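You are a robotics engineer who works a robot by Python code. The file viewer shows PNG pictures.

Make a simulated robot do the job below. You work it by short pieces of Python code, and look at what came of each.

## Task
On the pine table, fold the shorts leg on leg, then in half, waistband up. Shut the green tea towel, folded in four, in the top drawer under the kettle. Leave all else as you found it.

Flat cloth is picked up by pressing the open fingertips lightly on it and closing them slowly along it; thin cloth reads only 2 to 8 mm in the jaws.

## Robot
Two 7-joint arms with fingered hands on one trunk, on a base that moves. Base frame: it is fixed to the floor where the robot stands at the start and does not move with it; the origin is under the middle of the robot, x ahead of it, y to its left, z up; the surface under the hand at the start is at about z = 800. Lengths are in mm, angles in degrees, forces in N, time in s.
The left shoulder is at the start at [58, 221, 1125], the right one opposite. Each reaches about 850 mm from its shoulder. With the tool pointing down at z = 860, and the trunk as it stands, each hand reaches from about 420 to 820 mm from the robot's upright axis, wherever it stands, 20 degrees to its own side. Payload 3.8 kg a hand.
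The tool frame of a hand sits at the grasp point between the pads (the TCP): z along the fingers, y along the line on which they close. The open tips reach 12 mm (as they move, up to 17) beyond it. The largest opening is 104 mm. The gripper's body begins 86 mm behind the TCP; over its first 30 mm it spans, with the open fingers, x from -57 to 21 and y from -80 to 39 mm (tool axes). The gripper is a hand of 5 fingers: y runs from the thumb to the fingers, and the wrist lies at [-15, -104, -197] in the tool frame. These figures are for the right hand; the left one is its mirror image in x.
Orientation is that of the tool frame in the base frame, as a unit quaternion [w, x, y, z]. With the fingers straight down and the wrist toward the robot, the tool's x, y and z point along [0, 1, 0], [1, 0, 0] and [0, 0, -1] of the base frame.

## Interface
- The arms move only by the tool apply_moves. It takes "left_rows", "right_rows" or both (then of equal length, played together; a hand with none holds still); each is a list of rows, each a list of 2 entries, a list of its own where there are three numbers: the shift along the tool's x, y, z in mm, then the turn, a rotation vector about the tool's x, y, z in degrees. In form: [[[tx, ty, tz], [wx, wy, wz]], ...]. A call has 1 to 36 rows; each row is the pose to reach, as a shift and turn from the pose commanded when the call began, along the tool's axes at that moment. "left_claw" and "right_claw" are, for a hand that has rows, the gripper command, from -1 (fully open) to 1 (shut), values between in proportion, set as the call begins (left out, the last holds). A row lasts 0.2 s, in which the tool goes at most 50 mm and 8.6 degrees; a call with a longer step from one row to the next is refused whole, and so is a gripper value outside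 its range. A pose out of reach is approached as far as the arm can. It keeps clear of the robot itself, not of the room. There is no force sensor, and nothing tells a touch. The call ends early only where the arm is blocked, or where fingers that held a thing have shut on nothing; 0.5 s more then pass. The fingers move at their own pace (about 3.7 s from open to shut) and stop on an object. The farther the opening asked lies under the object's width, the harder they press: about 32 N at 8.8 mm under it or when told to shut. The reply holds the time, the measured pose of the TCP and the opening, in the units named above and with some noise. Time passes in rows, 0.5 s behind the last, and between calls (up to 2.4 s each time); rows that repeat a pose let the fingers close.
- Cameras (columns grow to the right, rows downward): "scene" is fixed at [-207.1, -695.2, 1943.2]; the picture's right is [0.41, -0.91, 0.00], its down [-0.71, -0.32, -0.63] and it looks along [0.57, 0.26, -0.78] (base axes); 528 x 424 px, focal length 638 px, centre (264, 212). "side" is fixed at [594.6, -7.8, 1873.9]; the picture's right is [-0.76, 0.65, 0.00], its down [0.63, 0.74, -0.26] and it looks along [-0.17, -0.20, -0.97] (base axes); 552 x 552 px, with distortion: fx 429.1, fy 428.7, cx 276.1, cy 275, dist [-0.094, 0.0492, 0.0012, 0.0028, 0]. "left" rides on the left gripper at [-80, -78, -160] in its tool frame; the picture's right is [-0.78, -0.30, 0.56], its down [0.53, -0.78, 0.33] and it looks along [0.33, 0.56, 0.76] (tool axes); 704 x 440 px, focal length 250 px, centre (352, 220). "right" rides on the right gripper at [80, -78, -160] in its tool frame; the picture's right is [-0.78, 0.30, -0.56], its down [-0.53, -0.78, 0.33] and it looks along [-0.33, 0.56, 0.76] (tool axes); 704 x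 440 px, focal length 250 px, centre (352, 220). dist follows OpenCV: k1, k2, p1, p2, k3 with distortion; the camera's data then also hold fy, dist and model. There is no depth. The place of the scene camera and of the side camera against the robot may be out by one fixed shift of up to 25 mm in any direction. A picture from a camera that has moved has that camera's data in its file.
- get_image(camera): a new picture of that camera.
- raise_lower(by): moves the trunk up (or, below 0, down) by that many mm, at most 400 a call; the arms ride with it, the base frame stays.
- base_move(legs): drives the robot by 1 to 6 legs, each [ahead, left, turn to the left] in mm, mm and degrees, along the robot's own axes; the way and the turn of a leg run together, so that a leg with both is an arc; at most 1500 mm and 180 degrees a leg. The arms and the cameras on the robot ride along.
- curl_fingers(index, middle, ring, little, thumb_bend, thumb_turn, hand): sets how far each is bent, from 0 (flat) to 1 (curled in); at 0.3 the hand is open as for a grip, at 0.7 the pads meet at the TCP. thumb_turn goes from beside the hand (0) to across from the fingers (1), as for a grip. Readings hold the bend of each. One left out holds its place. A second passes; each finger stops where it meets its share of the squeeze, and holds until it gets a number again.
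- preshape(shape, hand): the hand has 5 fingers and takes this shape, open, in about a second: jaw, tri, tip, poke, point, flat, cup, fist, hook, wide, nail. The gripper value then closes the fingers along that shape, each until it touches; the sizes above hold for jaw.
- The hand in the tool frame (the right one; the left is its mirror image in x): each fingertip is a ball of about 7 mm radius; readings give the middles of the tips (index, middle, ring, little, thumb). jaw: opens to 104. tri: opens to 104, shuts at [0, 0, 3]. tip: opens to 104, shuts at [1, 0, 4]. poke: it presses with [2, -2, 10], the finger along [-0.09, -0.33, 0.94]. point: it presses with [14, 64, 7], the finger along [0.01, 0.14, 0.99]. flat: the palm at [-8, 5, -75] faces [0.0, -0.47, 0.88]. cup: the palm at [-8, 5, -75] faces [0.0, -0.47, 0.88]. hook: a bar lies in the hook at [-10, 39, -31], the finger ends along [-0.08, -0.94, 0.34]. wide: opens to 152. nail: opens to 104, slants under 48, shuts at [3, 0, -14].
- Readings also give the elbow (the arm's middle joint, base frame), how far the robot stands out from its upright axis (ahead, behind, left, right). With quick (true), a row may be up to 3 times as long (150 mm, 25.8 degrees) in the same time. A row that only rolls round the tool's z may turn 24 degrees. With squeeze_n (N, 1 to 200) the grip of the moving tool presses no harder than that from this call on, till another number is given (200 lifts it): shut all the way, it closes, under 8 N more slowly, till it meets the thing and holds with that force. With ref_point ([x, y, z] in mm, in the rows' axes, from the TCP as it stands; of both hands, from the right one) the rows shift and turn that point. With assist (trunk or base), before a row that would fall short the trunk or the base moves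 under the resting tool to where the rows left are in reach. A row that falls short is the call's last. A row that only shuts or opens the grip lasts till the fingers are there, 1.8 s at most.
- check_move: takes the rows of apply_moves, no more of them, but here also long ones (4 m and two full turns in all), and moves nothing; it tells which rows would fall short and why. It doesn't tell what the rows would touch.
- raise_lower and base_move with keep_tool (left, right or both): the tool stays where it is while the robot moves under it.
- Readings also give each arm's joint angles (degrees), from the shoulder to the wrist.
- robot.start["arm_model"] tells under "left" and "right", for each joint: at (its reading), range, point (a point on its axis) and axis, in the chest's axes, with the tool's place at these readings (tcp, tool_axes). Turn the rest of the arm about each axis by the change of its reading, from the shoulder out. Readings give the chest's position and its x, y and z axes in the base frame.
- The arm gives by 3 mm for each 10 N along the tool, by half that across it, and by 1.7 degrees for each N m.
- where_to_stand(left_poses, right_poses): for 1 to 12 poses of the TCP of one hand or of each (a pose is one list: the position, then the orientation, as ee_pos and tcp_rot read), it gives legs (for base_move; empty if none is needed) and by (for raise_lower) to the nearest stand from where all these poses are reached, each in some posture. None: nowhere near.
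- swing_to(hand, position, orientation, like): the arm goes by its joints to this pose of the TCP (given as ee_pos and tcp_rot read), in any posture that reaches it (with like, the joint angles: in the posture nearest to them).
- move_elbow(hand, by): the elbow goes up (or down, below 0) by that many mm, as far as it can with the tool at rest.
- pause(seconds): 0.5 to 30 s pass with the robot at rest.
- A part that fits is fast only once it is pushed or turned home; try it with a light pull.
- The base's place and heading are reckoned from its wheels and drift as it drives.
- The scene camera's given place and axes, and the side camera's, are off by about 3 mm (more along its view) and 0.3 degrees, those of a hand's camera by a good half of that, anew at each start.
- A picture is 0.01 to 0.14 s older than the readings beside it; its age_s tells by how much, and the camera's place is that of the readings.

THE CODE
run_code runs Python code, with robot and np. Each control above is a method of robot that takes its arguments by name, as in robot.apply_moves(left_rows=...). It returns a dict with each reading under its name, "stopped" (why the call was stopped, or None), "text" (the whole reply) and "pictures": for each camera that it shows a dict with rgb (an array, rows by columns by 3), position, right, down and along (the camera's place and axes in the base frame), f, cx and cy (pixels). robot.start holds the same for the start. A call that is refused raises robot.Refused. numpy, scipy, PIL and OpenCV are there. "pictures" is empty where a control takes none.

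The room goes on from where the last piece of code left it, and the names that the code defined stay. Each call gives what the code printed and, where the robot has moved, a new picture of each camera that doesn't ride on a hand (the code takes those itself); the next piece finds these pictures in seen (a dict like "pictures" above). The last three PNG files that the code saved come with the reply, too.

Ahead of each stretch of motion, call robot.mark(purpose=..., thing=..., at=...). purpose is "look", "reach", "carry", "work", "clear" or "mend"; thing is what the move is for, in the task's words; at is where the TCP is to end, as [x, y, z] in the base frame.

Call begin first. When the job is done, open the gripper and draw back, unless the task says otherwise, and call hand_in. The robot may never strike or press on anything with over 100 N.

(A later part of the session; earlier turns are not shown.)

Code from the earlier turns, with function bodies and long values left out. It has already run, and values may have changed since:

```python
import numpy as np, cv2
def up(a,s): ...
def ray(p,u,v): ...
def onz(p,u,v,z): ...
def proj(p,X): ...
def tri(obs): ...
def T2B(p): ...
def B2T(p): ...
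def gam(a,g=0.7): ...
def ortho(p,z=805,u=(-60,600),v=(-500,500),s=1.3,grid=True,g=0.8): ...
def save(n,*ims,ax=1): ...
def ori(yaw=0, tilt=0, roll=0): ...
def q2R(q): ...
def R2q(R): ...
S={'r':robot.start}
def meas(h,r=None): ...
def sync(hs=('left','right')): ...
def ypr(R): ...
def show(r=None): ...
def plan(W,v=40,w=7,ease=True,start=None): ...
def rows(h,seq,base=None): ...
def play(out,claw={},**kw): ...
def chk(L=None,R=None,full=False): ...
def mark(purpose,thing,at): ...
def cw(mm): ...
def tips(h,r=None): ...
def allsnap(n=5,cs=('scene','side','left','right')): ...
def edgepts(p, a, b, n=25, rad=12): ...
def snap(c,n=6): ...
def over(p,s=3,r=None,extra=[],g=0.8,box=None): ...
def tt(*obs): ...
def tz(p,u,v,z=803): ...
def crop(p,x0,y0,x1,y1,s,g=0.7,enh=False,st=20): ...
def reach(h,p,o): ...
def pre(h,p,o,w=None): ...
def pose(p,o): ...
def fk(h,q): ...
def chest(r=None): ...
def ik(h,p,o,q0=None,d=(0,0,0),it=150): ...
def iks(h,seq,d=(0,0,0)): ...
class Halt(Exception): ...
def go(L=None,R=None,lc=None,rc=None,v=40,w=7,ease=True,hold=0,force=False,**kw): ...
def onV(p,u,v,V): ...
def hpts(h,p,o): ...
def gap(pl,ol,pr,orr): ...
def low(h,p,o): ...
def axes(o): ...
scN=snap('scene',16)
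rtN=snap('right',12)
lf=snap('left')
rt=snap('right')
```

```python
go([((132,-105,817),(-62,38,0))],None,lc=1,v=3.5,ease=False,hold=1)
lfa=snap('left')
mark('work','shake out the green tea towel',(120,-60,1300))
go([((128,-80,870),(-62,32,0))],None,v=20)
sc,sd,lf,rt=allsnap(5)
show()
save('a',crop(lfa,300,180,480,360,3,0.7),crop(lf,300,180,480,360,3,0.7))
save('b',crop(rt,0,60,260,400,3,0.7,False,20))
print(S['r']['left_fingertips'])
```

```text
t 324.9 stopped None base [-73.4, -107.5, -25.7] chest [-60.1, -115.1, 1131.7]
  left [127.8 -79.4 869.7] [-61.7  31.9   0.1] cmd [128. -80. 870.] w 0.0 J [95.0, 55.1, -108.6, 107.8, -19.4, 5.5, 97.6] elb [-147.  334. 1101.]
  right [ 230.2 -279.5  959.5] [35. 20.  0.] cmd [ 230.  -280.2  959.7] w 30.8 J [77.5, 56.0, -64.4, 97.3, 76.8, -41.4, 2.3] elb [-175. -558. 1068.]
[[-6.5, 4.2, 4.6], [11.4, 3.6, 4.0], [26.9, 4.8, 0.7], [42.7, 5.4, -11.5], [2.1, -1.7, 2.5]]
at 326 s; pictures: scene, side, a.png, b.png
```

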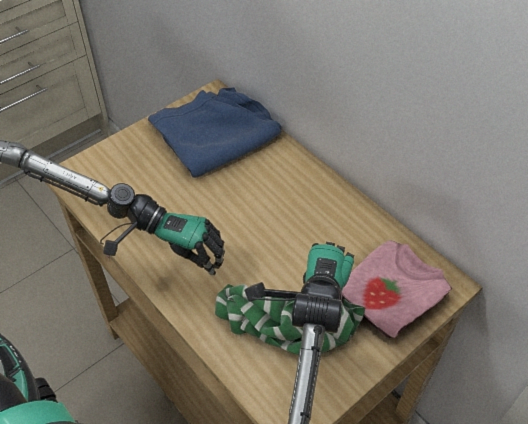

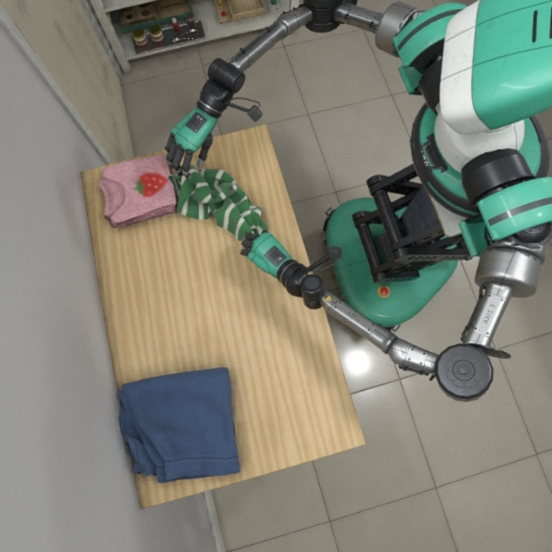

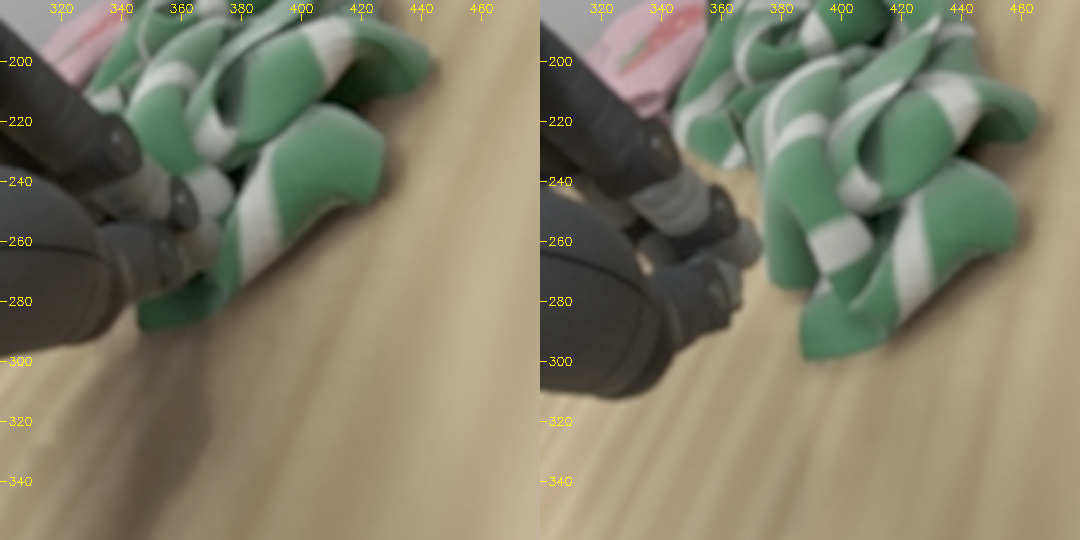

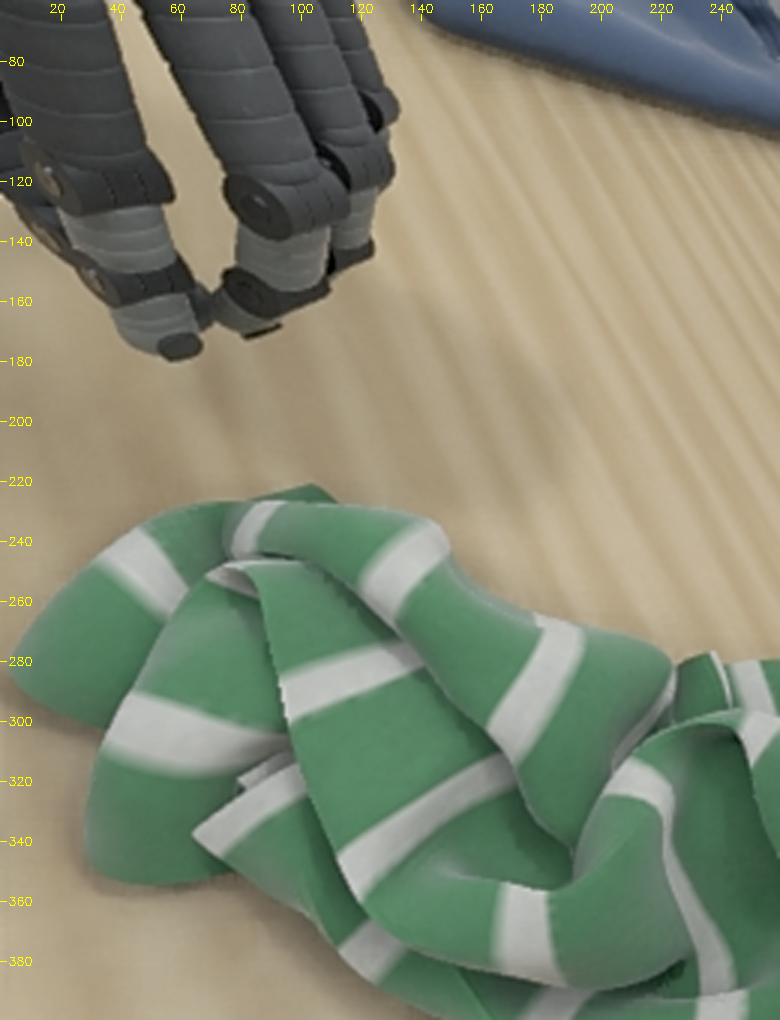

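```python
save('a',crop(lf,320,140,440,250,8,0.7,True,10))
save('b',crop(rtN,300,300,380,380,10,0.7,True,10))
save('c',crop(scN,335,290,375,335,18,0.7,True,5))
lfOld=None
print('C sc/rt',tt((rtN,351,335),(scN,364.5,307)))
print('C sd/rt',[tz(rtN,351,335,z).round(0) for z in (830,840,850,860)])
print('shirt corner',tt((rtN,312,284),(scN,335,285)),tt((rtN,381,394),(scN,398,337)))
```

```text
C sc/rt (array([ 305. , -340.4,  849.4]), [5.8, 5.8])
C sd/rt [array([ 316., -347.,  830.]), array([ 307., -345.,  840.]), array([ 298., -342.,  850.]), array([ 288., -340.,  860.])]
shirt corner (array([ 302.9, -263.3,  842.1]), [4.6, 4.6]) (array([ 316.4, -420.9,  825.3]), [6.7, 6.7])
at 326 s; pictures: a.png, b.png, c.png
```

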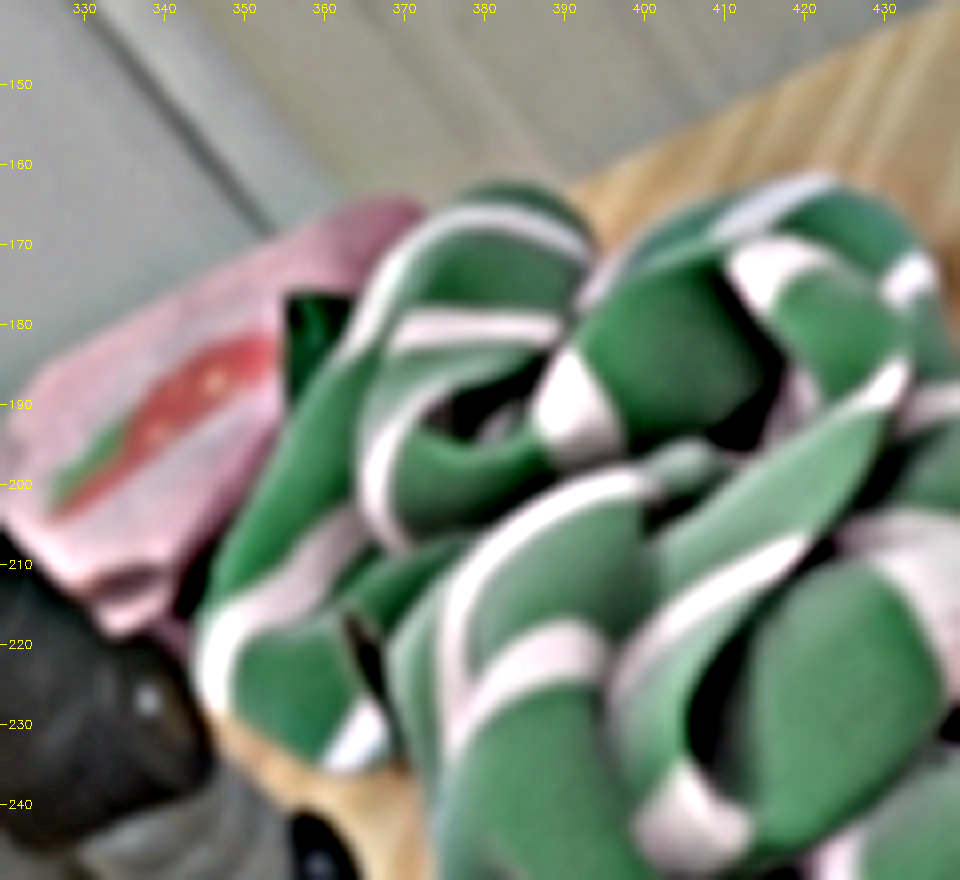

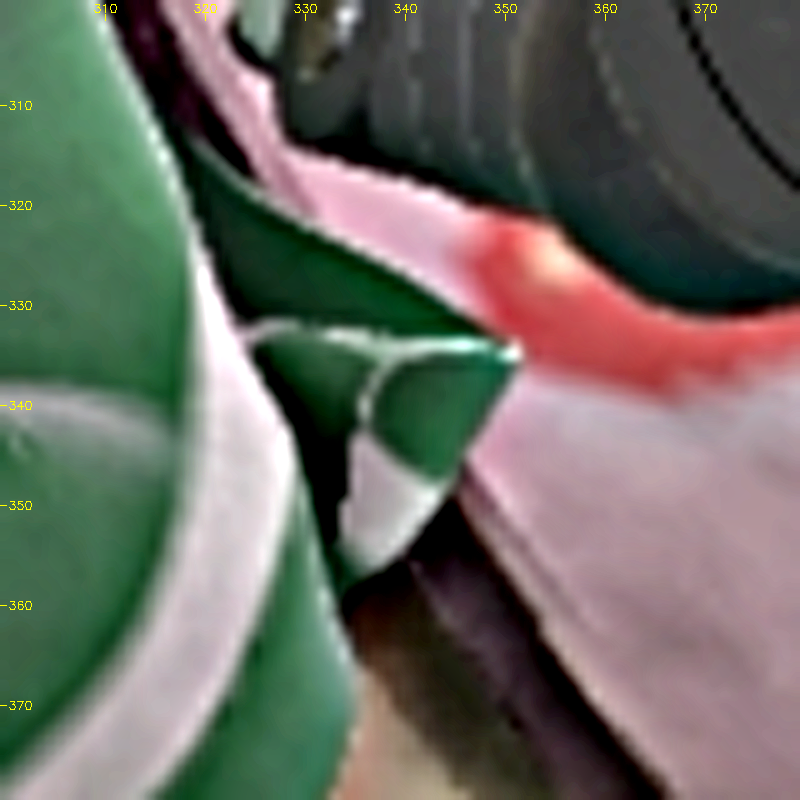

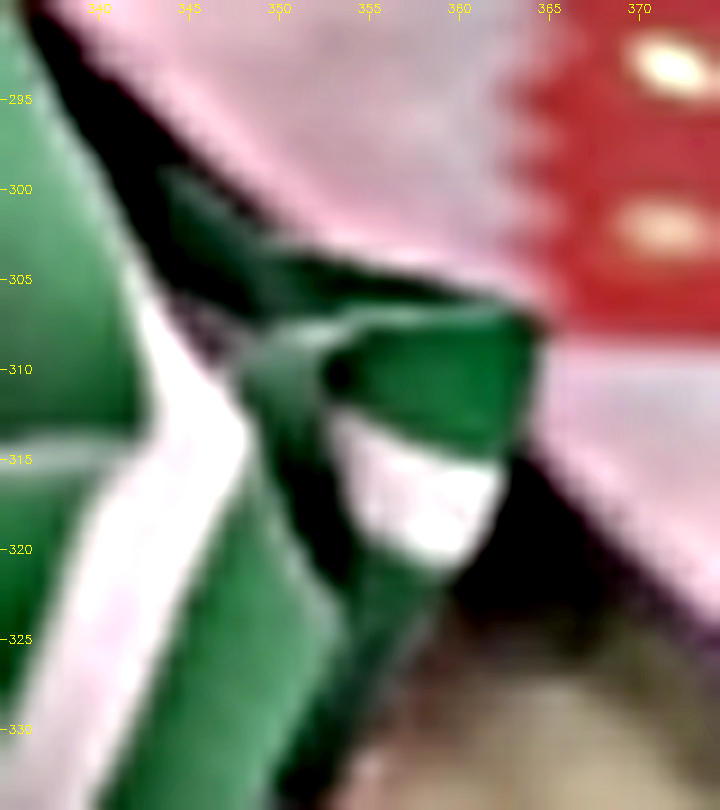

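```python
mark('mend','corner of the green tea towel',(140,-101,810))
go([((139,-98,850),(-12,8,0)),((140,-101,811),(-6,4,0))],None,lc=cw(44),v=22)
lfa=snap('left'); rta=snap('right')
show()
print(np.array([B2T(t) for t in tips('left')]).round(1))
save('a',over(lfa,5,box=(300,180,480,360),extra=[(154,-91,801)]))
save('b',crop(rta,0,140,200,320,4.5,0.7,False,20))
```

```text
t 328.3 stopped None base [-73.4, -107.4, -25.7] chest [-61.2, -114.4, 1131.5]
  left [ 140.1 -101.1  814.8] [-5.9  4.  -0.2] cmd [ 140. -101.  811.] w 44.1 J [114.5, 20.8, -126.7, 104.4, 47.4, -54.2, 101.8] elb [ -61.  191. 1181.]
  right [ 229.  -279.2  959.6] [35.  20.  -0.1] cmd [ 230.  -280.2  959.7] w 30.8 J [77.5, 56.0, -64.5, 97.3, 76.8, -41.4, 2.3] elb [-176. -557. 1067.]
[[ 169.  -109.6  812.8]
 [ 170.2  -93.1  813.4]
 [ 172.7  -76.3  817.3]
 [ 176.2  -62.4  828.9]
 [ 111.5  -97.7  809.8]]
at 328 s; pictures: scene, side, a.png, b.png
```

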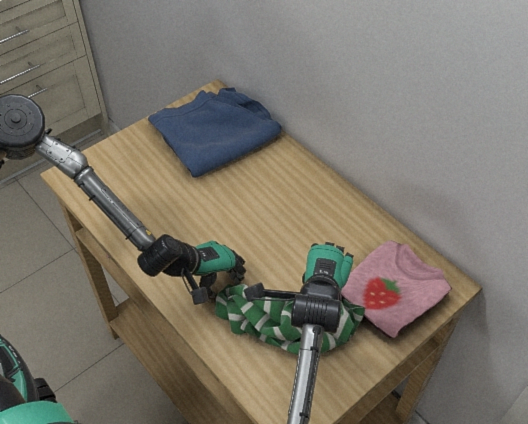

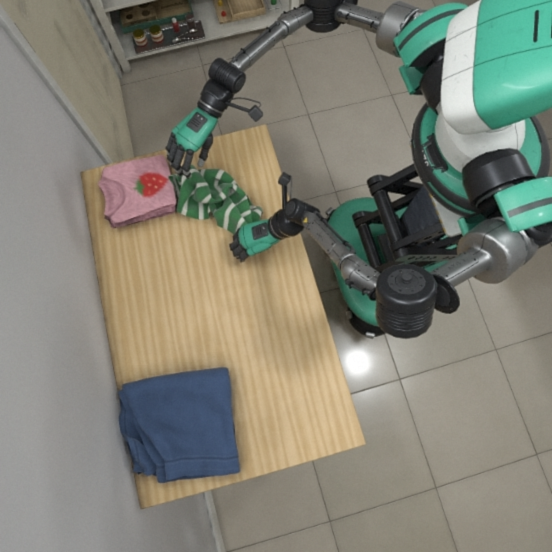

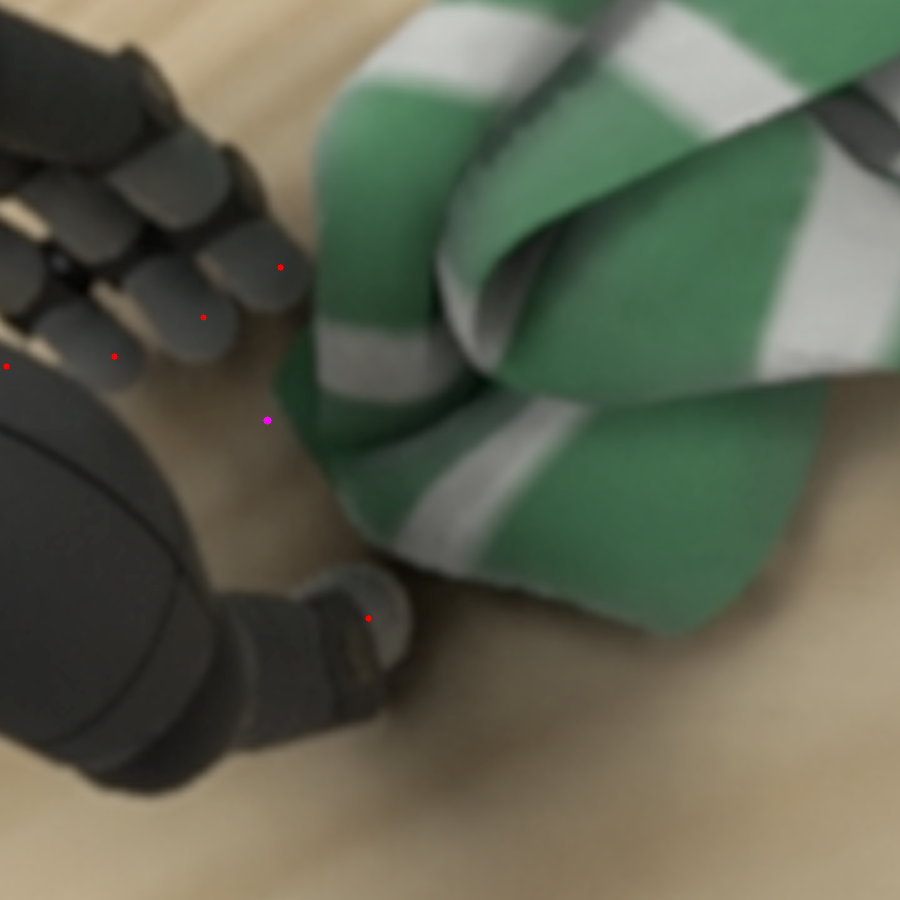

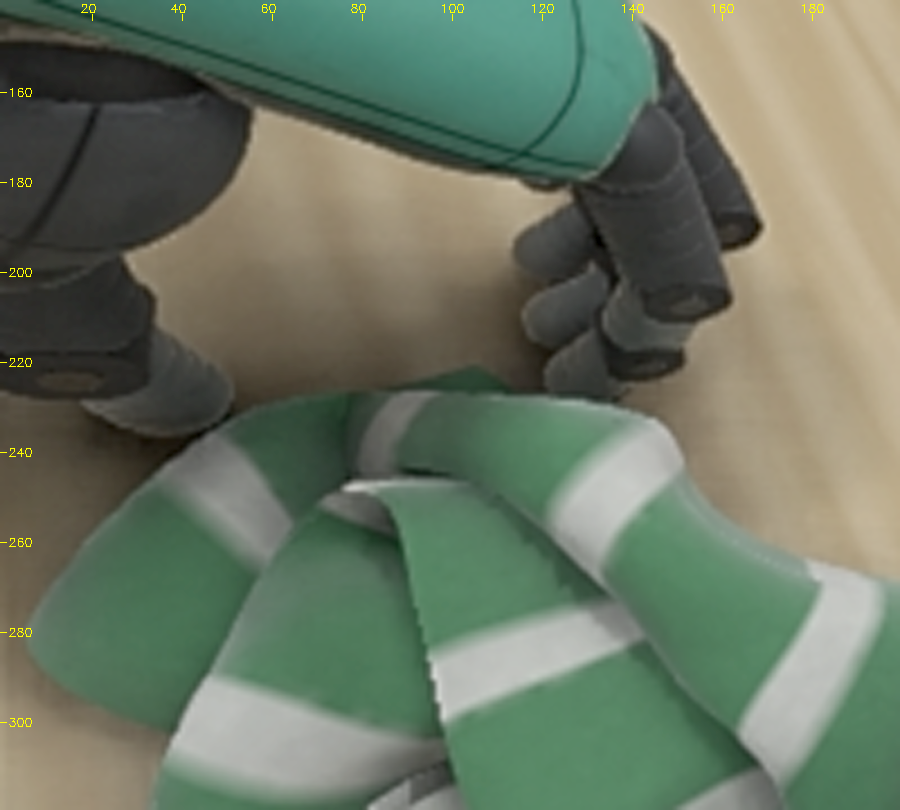

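```python
for n,uv in dict(corner=(355,258),edge1=(367,276),edge2=(375,288),stripe=(385,293),longedge=(362,246),nose=(363,252),nose2=(363,215),nosebot=(368,270)).items():
    print(n,[tz(lfa,*uv,z).round(0) for z in (802,812,825,835)])
print(tt((lfa,355,258),(lf,387,299)),tt((lfa,385,293),(lf,422,284)),tt((lfa,363,252),(lf,391,263)))
print(ik('left',(140,-106,812),(12,1,0)))
```

```text
corner [array([156., -95., 802.]), array([ 150., -100.,  812.]), array([ 141., -106.,  825.]), array([ 134., -110.,  835.])]
edge1 [array([136., -99., 802.]), array([ 130., -103.,  812.]), array([ 123., -108.,  825.]), array([ 118., -113.,  835.])]
edge2 [array([ 124., -101.,  802.]), array([ 119., -105.,  812.]), array([ 113., -110.,  825.]), array([ 108., -114.,  835.])]
stripe [array([ 116., -106.,  802.]), array([ 112., -110.,  812.]), array([ 106., -115.,  825.]), array([ 102., -119.,  835.])]
longedge [array([ 162., -106.,  802.]), array([ 155., -110.,  812.]), array([ 146., -114.,  825.]), array([ 139., -118.,  835.])]
nose [array([ 156., -104.,  802.]), array([ 150., -108.,  812.]), array([ 141., -113.,  825.]), array([ 134., -117.,  835.])]
nose2 [array([ 188., -119.,  802.]), array([ 180., -122.,  812.]), array([ 169., -126.,  825.]), array([ 160., -129.,  835.])]
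nosebot [array([ 140., -102.,  802.]), array([ 134., -106.,  812.]), array([ 127., -111.,  825.]), array([ 121., -115.,  835.])]
(array([156.6, -95.3, 802.4]), [0.3, 0.3]) (array([ 115.8, -107.1,  806.3]), [1.6, 1.6]) (array([ 138.2, -115. ,  830.4]), [0.7, 0.7])
(array([ 82.,  23., -89.,  98.,  35., -86.,  91.]), 0.0, 0.0, array([ -72.,  197., 1039.]))
at 328 s; pictures: none, as the robot has not moved
```

```python
go([((140,-104,819),(-2,2,0)),((140,-105,811.5),(0,1,0))],None,v=10)
show(); print(np.array([B2T(t) for t in tips('left')]).round(1))
go([((140,-105,810.5),(0,1,0))],None,lc=1,v=0.2,ease=False,hold=2)
lfa=snap('left'); rta=snap('right')
show()
print(S['r']['left_fingertips'])
save('a',over(lfa,5,box=(300,180,480,360)))
save('b',crop(rta,0,140,200,320,4.5,0.7,False,20))
```

```text
t 329.3 stopped None base [-73.4, -107.5, -25.7] chest [-60.6, -115.0, 1131.5]
  left [ 140.1 -104.8  813.8] [ 0.2  1.3 -0.1] cmd [ 140.  -105.   811.5] w 43.9 J [113.6, 18.4, -124.8, 101.6, 53.3, -58.2, 102.7] elb [ -57.  178. 1178.]
  right [ 230.  -279.6  960. ] [35.  20.  -0.1] cmd [ 230.  -280.2  959.7] w 30.8 J [77.5, 56.0, -64.4, 97.3, 76.8, -41.4, 2.3] elb [-175. -558. 1068.]
[[ 169.6 -110.1  810.4]
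 [ 169.2  -93.6  811. ]
 [ 170.   -76.7  814.9]
 [ 172.6  -62.5  826.4]
 [ 110.4 -104.6  809.7]]
t 333.1 stopped None base [-73.4, -107.5, -25.7] chest [-60.7, -114.8, 1131.4]
  left [ 141.1 -104.7  814.2] [ 0.3  1.2 -0.4] cmd [ 140.  -105.   810.5] w 0.0 J [113.5, 18.5, -124.7, 101.4, 53.2, -58.1, 102.7] elb [ -58.  179. 1178.]
  right [ 229.9 -279.4  959.9] [35. 20.  0.] cmd [ 230.  -280.2  959.7] w 30.8 J [77.5, 56.0, -64.4, 97.3, 76.8, -41.4, 2.3] elb [-175. -558. 1067.]
[[-7.2, 1.8, 4.0], [9.8, -3.3, 2.9], [28.1, 0.0, -0.1], [43.4, 0.8, -12.3], [0.8, -6.7, 4.2]]
at 333 s; pictures: scene, side, a.png, b.png
```

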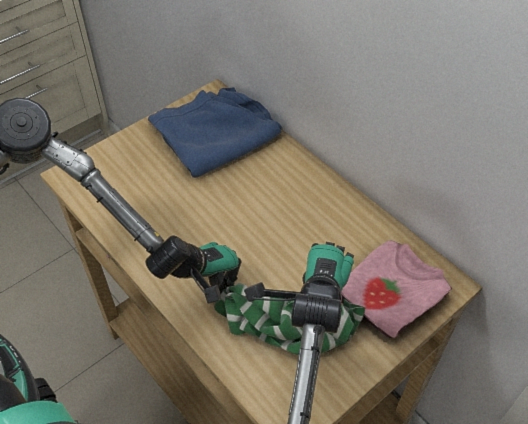

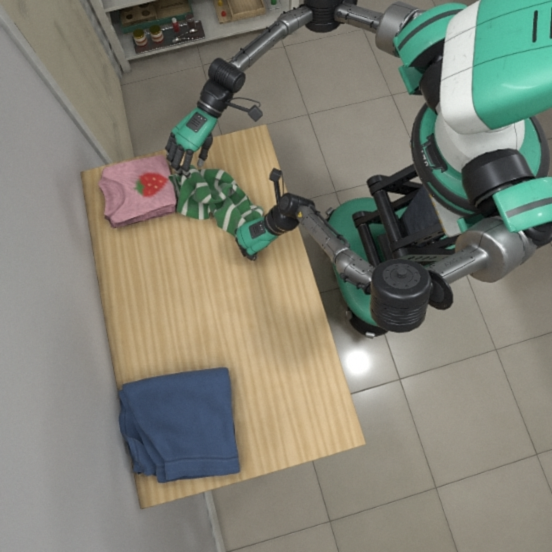

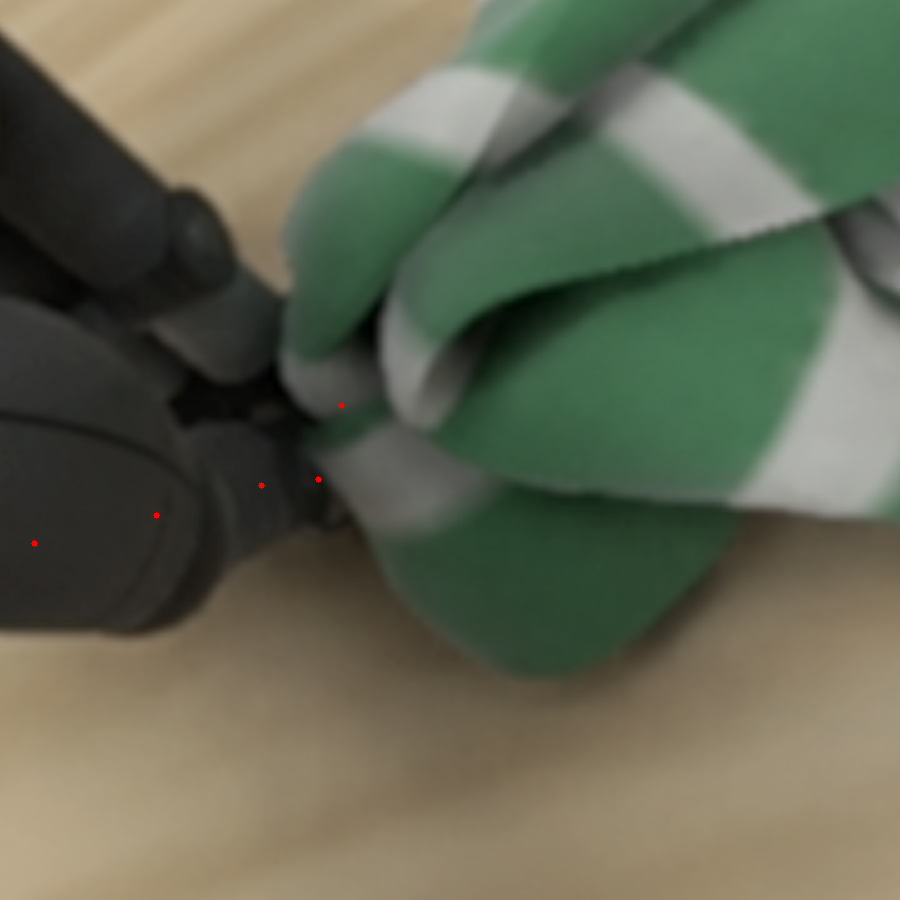

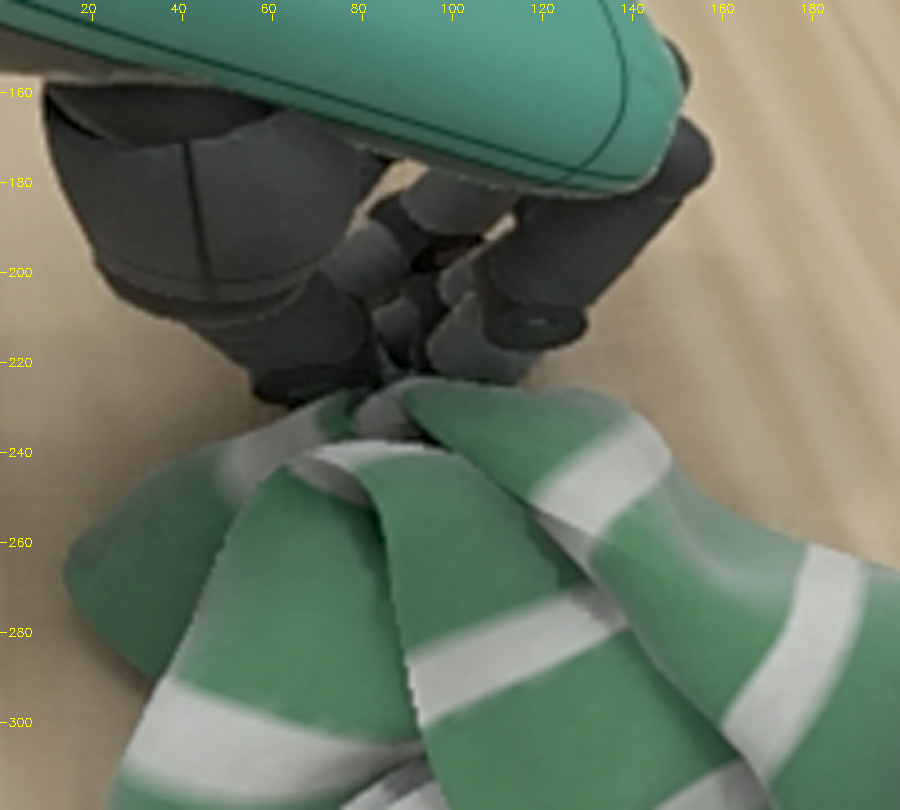

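```python
mark('work','shake out the green tea towel',(120,-60,1300))
go([((138,-100,835),(-5,5,0)),((135,-75,900),(-15,12,-10))],None,v=20)
sc,sd,lf,rt=allsnap(5)
show()
save('a',crop(lf,280,140,560,400,3.5,0.6))
save('b',crop(rt,0,0,300,400,3,0.7,False,20))
print(S['r']['left_fingertips'])
```

```text
t 334.8 stopped None base [-73.4, -107.5, -25.7] chest [-60.3, -115.4, 1131.3]
  left [135.2 -75.1 899.6] [-14.9  12.2 -10.2] cmd [135. -75. 900.] w 0.0 J [123.8, 40.3, -126.8, 118.3, 39.4, -40.3, 97.4] elb [-111.  281. 1207.]
  right [ 230.3 -279.9  959.3] [35. 20.  0.] cmd [ 230.  -280.2  959.7] w 30.8 J [77.5, 56.0, -64.4, 97.3, 76.8, -41.4, 2.3] elb [-175. -558. 1067.]
[[-7.2, 1.8, 4.0], [10.2, -1.0, 3.1], [28.1, 0.0, -0.1], [43.4, 0.8, -12.3], [0.5, -6.2, 2.8]]
at 335 s; pictures: scene, side, a.png, b.png
```

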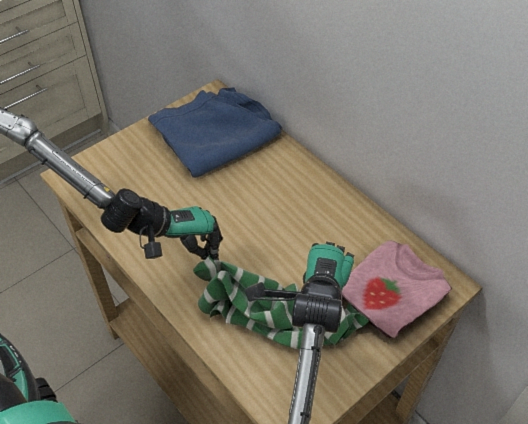

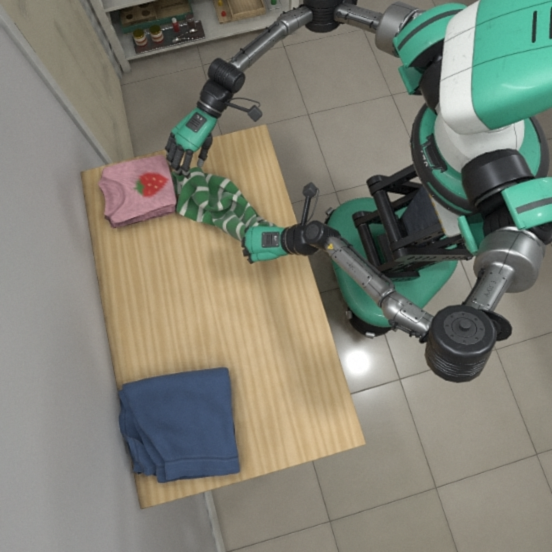

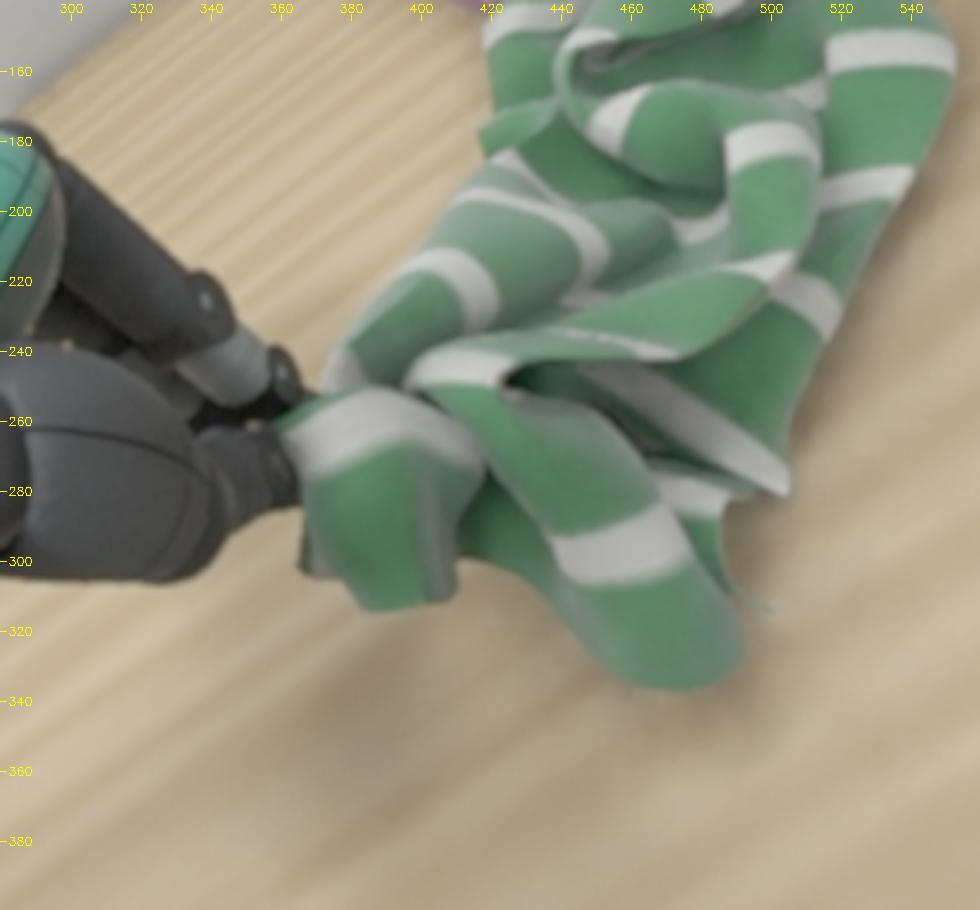

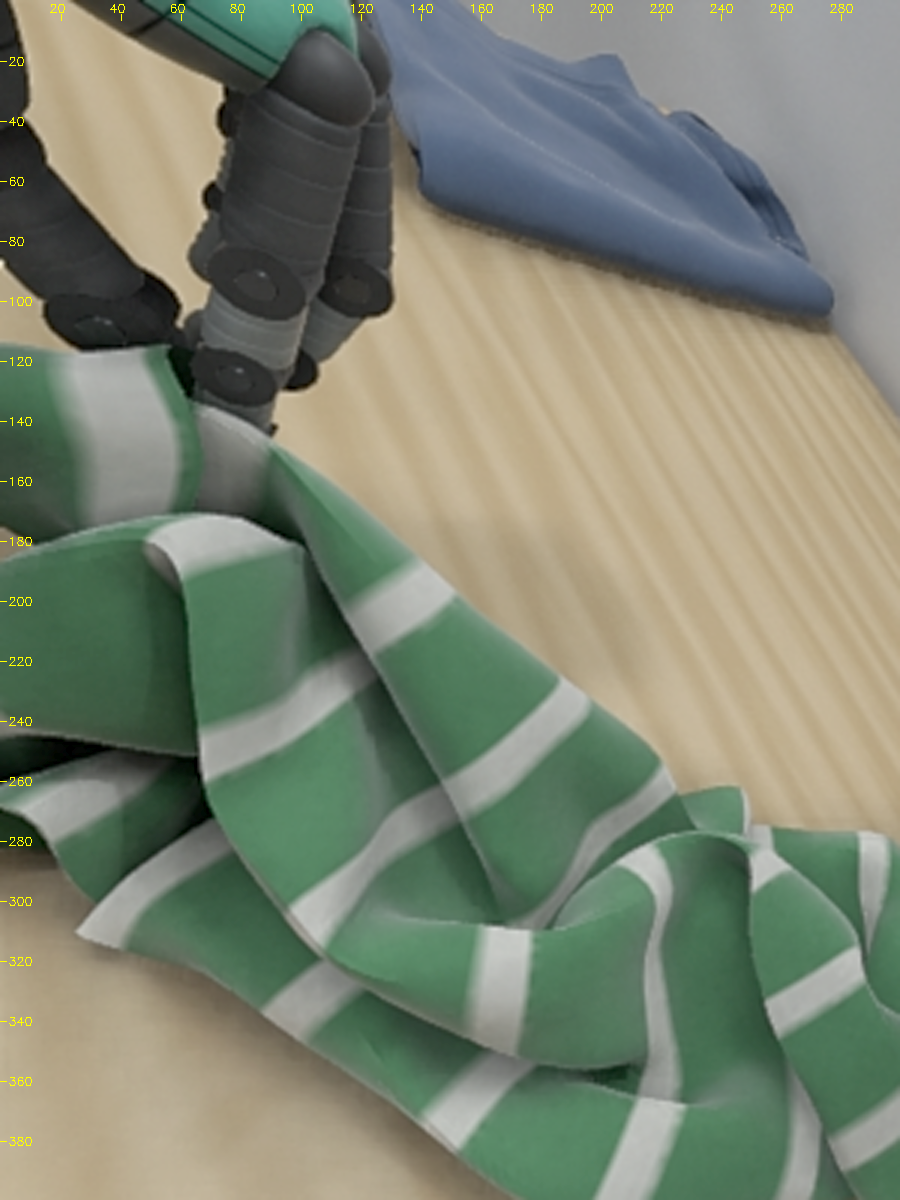

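```python
go([((120,-60,1020),(-15,10,-35)),((90,-50,1180),(-10,5,-70)),((70,-50,1380),(-5,0,-90))],
   [((190,-340,1010),(30,15,20)),((140,-370,1060),(22,5,50)),((100,-350,1100),(15,0,75))],v=35)
sc,sd,lf,rt=allsnap(5)
show()
save('a',lf['rgb'],rt['rgb'],ax=0)
save('b',crop(sc,100,0,400,424,2.5,0.7,False,20))
```

```text
t 338.8 stopped None base [-73.4, -107.5, -25.7] chest [-60.1, -114.9, 1132.3]
  left [  70.4  -48.5 1379.8] [ -5.2  -0.  -90. ] cmd [  70.  -50. 1380.] w 0.0 J [143.6, 66.0, -98.7, 110.2, 139.3, -24.3, 71.2] elb [-227.  368. 1224.]
  right [ 100.2 -349.6 1100.2] [14.9  0.1 75.1] cmd [ 100. -350. 1100.] w 30.8 J [62.7, 77.7, -46.1, 95.2, 153.4, -57.2, 8.9] elb [-274. -609. 1093.]
at 341 s; pictures: scene, side, a.png, b.png
```

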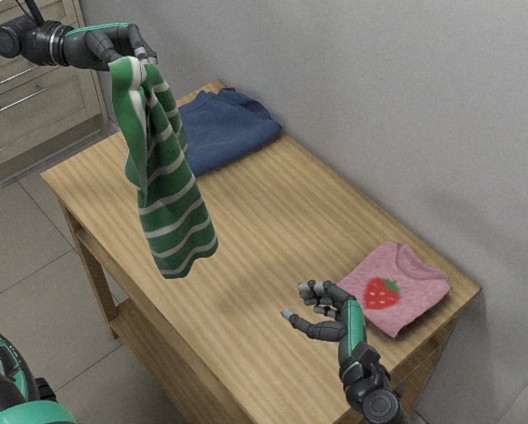

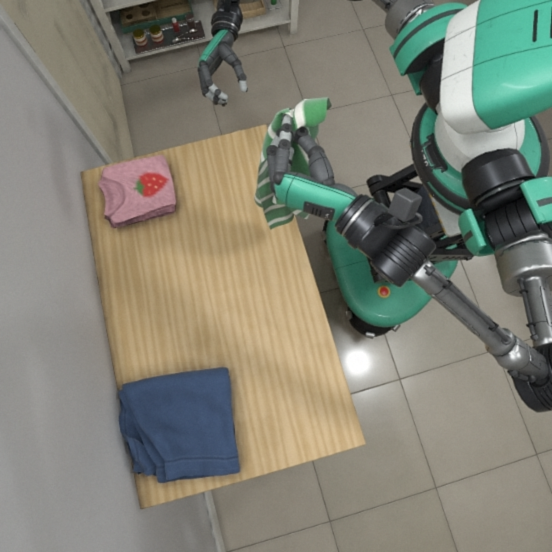

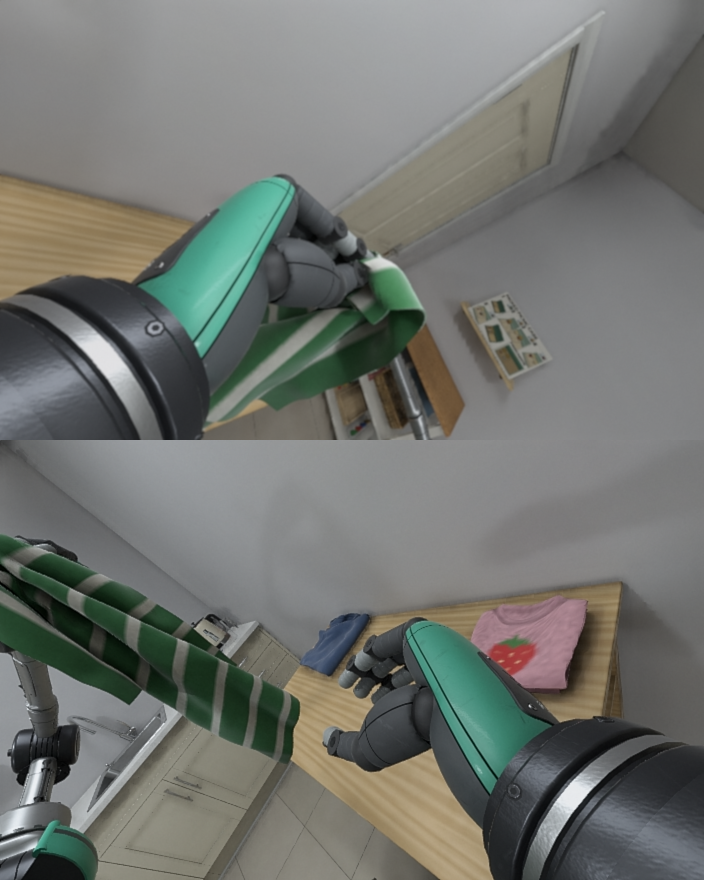

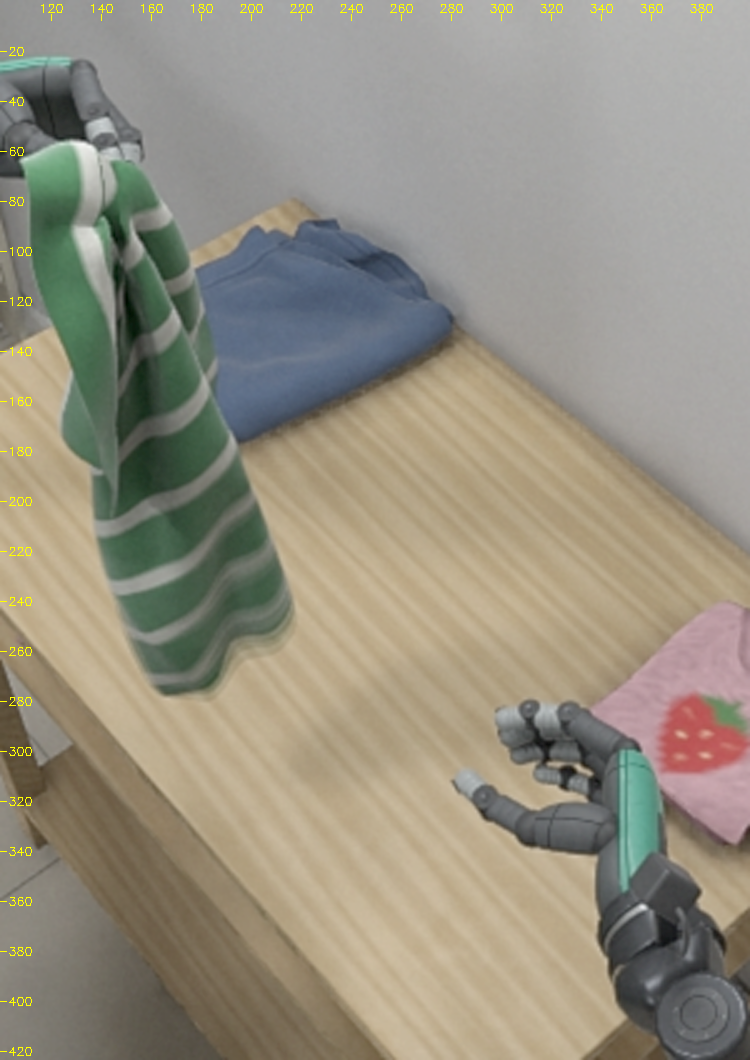

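```python
sc,sd,lf,rt=allsnap(6)
save('a',crop(rt,0,70,320,340,3.6,0.6,False,20))
save('b',crop(sc,90,30,240,300,4,0.7,False,20))
save('c',crop(lf,190,220,450,440,4,0.6,False,20))
```

```text
at 341 s; pictures: a.png, b.png, c.png
```

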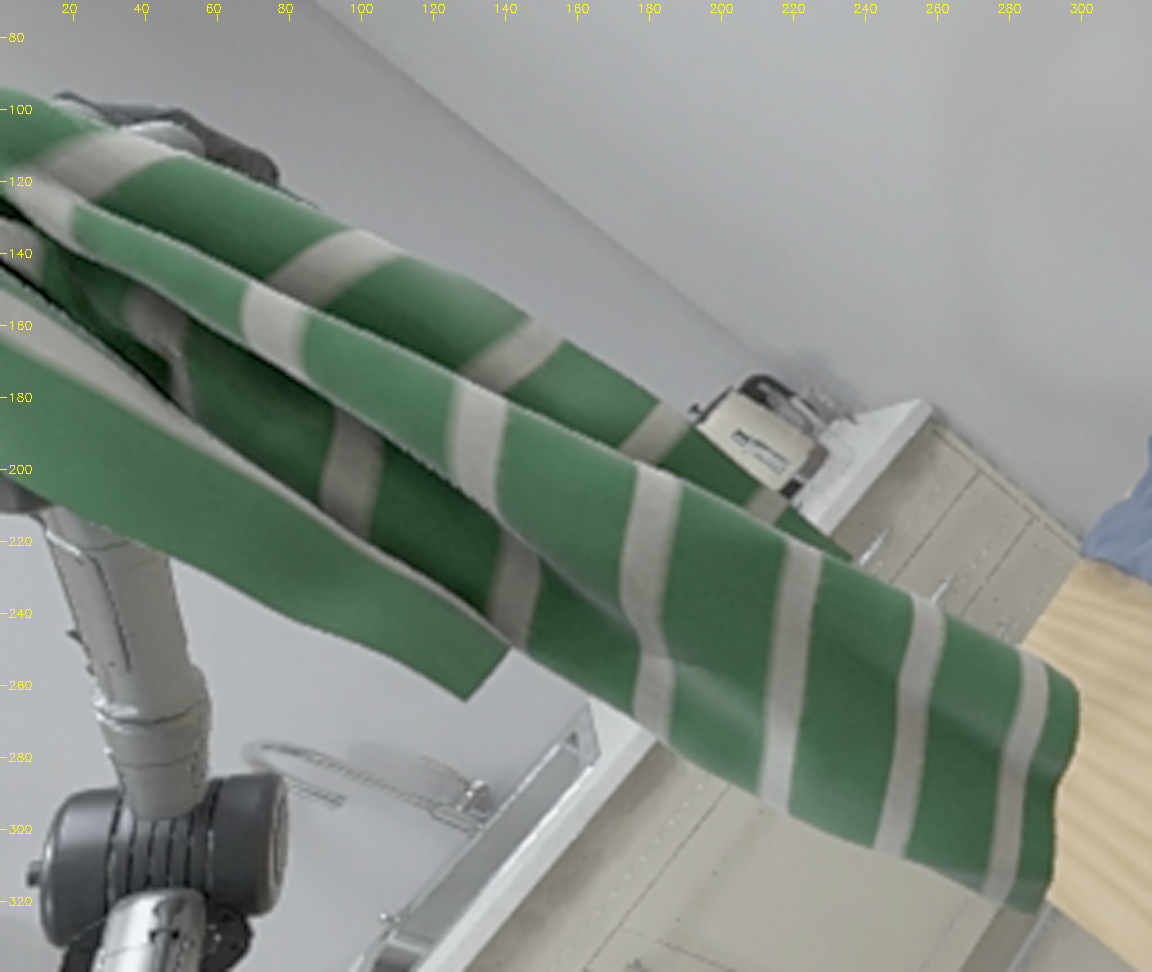

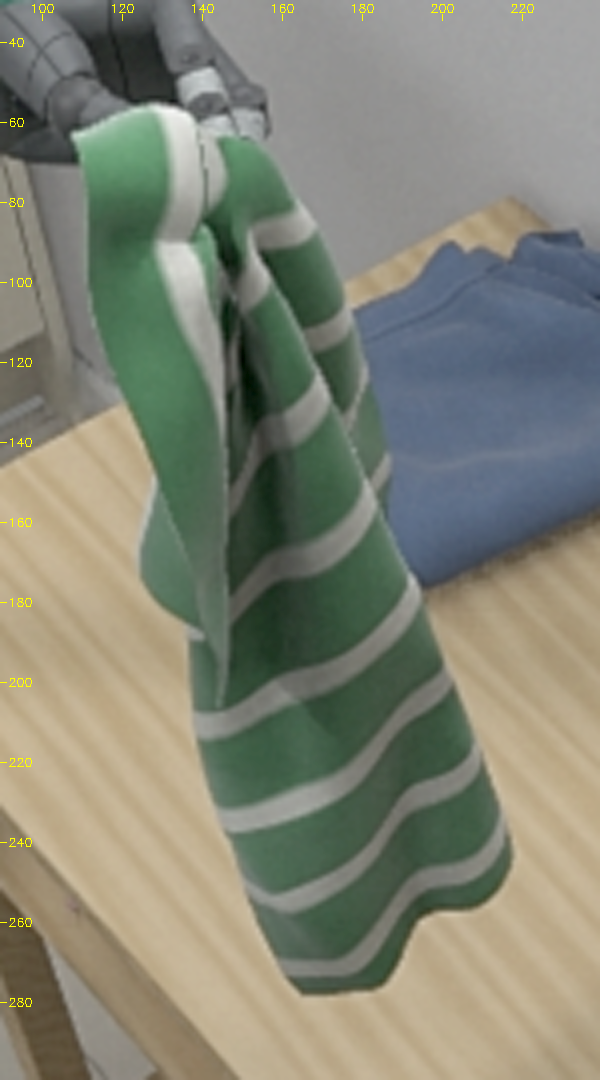

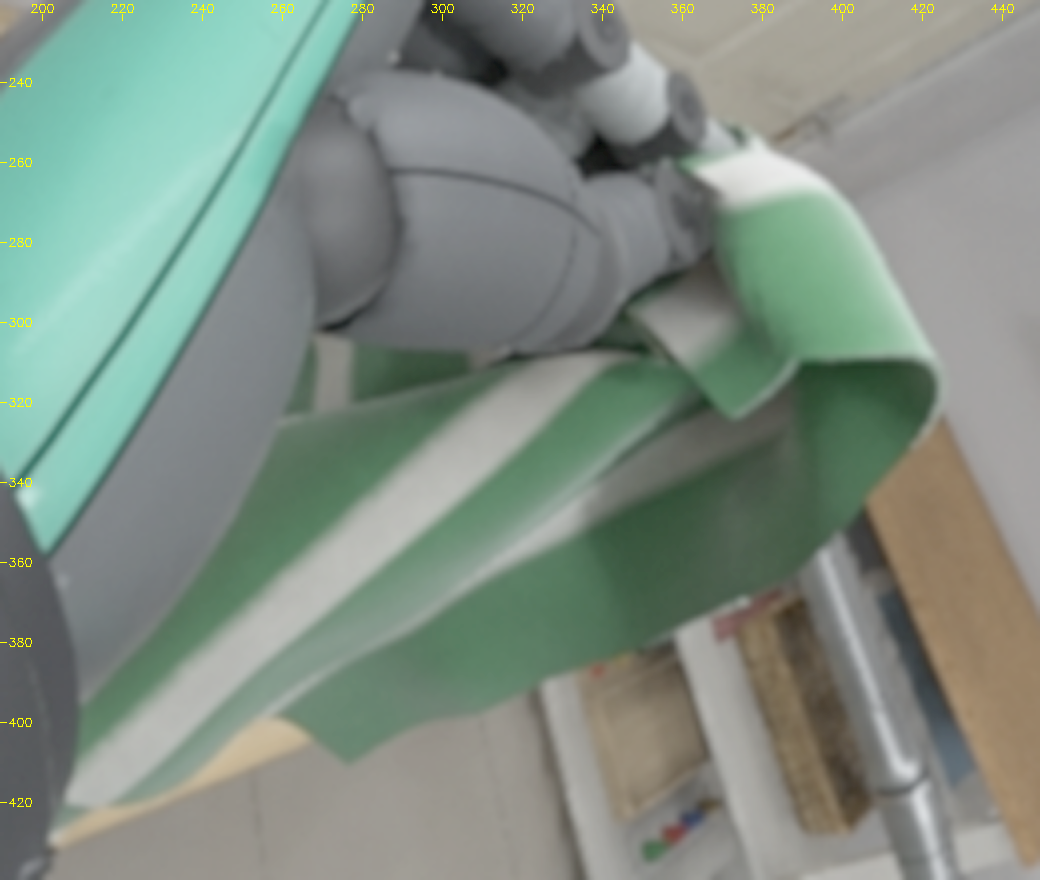

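```python
print('hang corner',tt((rt,129,264),(sc,145,205)),tt((rt,129,264),(lf,277,410)),tt((sc,145,205),(lf,277,410)))
print('bottom near',tt((rt,286,323),(sc,165,277)))
print('bottom far',tt((rt,298,260),(sc,217,243)))
for a,b in [((277,320),(160,270)),((247,307),(152,252)),((214,296),(145,234)),((181,272),(140,210))]: print(tt((rt,*a),(sc,*b)))
save('a',crop(sd,240,80,350,240,7,0.7,False,10))
print(B2T(np.array(sc['position'])),B2T(np.array(rt['position'])))
```

```text
hang corner (array([   4.2, -108.7, 1194.8]), [3.2, 3.2]) (array([   1.8, -112.6, 1193.6]), [0.0, 0.0]) (array([   4.1, -109.5, 1198.2]), [2.2, 2.2])
bottom near (array([ 23.7, -83.8, 948. ]), [2.6, 2.6])
bottom far (array([ 117.1, -128.2, 1019.7]), [0.8, 0.8])
(array([ 20.9, -74.2, 961.9]), [3.3, 3.3])
(array([  16. ,  -70.5, 1021.7]), [2.1, 2.1])
(array([   9.8,  -71. , 1078.5]), [3.4, 3.4])
(array([  15.6,  -64.5, 1135.4]), [1.1, 1.1])
[-261.66130763 -693.94427637 1943.2       ] [  58.58552239 -499.74127963 1218.6       ]
at 341 s; pictures: a.png
```

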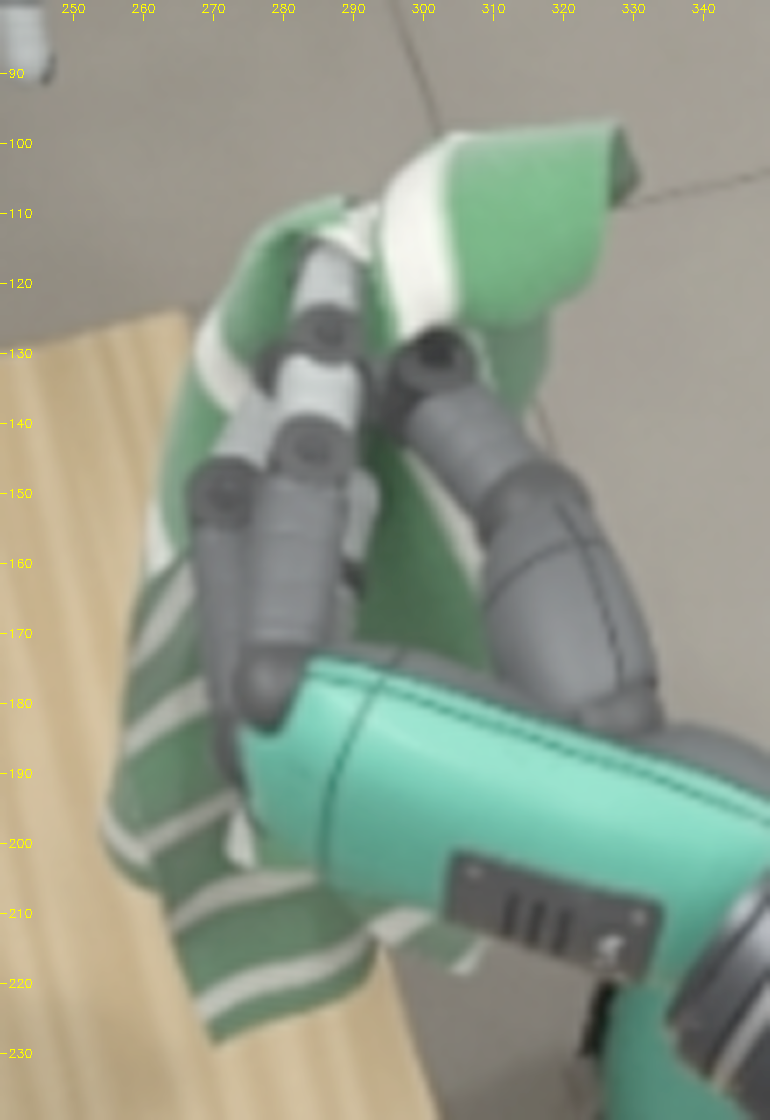

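```python
mark('reach','corner of the green tea towel',(145,-95,1228))
go([((190,-30,1400),(10,0,-90))],[((135,-215,1225),(2,0,88))],rc=cw(46),v=22)
r=robot.pause(seconds=1.0); S['r']=r
sc,sd,lf,rt=allsnap(6)
show()
save('a',over(rt,2.5,box=(100,60,500,400)))
save('b',crop(sc,130,0,330,280,3.6,0.7,False,20))
save('c',crop(lf,190,220,450,440,3,0.6,False,20))
```

```text
t 344.6 stopped None base [-73.4, -107.5, -25.7] chest [-60.1, -115.0, 1131.7]
  left [ 190.7  -28.9 1399.9] [ 10.2  -0.1 -90.1] cmd [ 190.  -30. 1400.] w 0.0 J [148.0, 52.9, -109.7, 92.8, 125.6, -18.4, 84.4] elb [-196.  328. 1267.]
  right [ 134.7 -214.8 1225.4] [ 2.1  0.1 88.2] cmd [ 135. -215. 1225.] w 45.5 J [85.2, 67.9, -58.1, 110.0, 129.1, -25.6, 53.5] elb [-220. -591. 1108.]
at 347 s; pictures: scene, side, a.png, b.png, c.png
```

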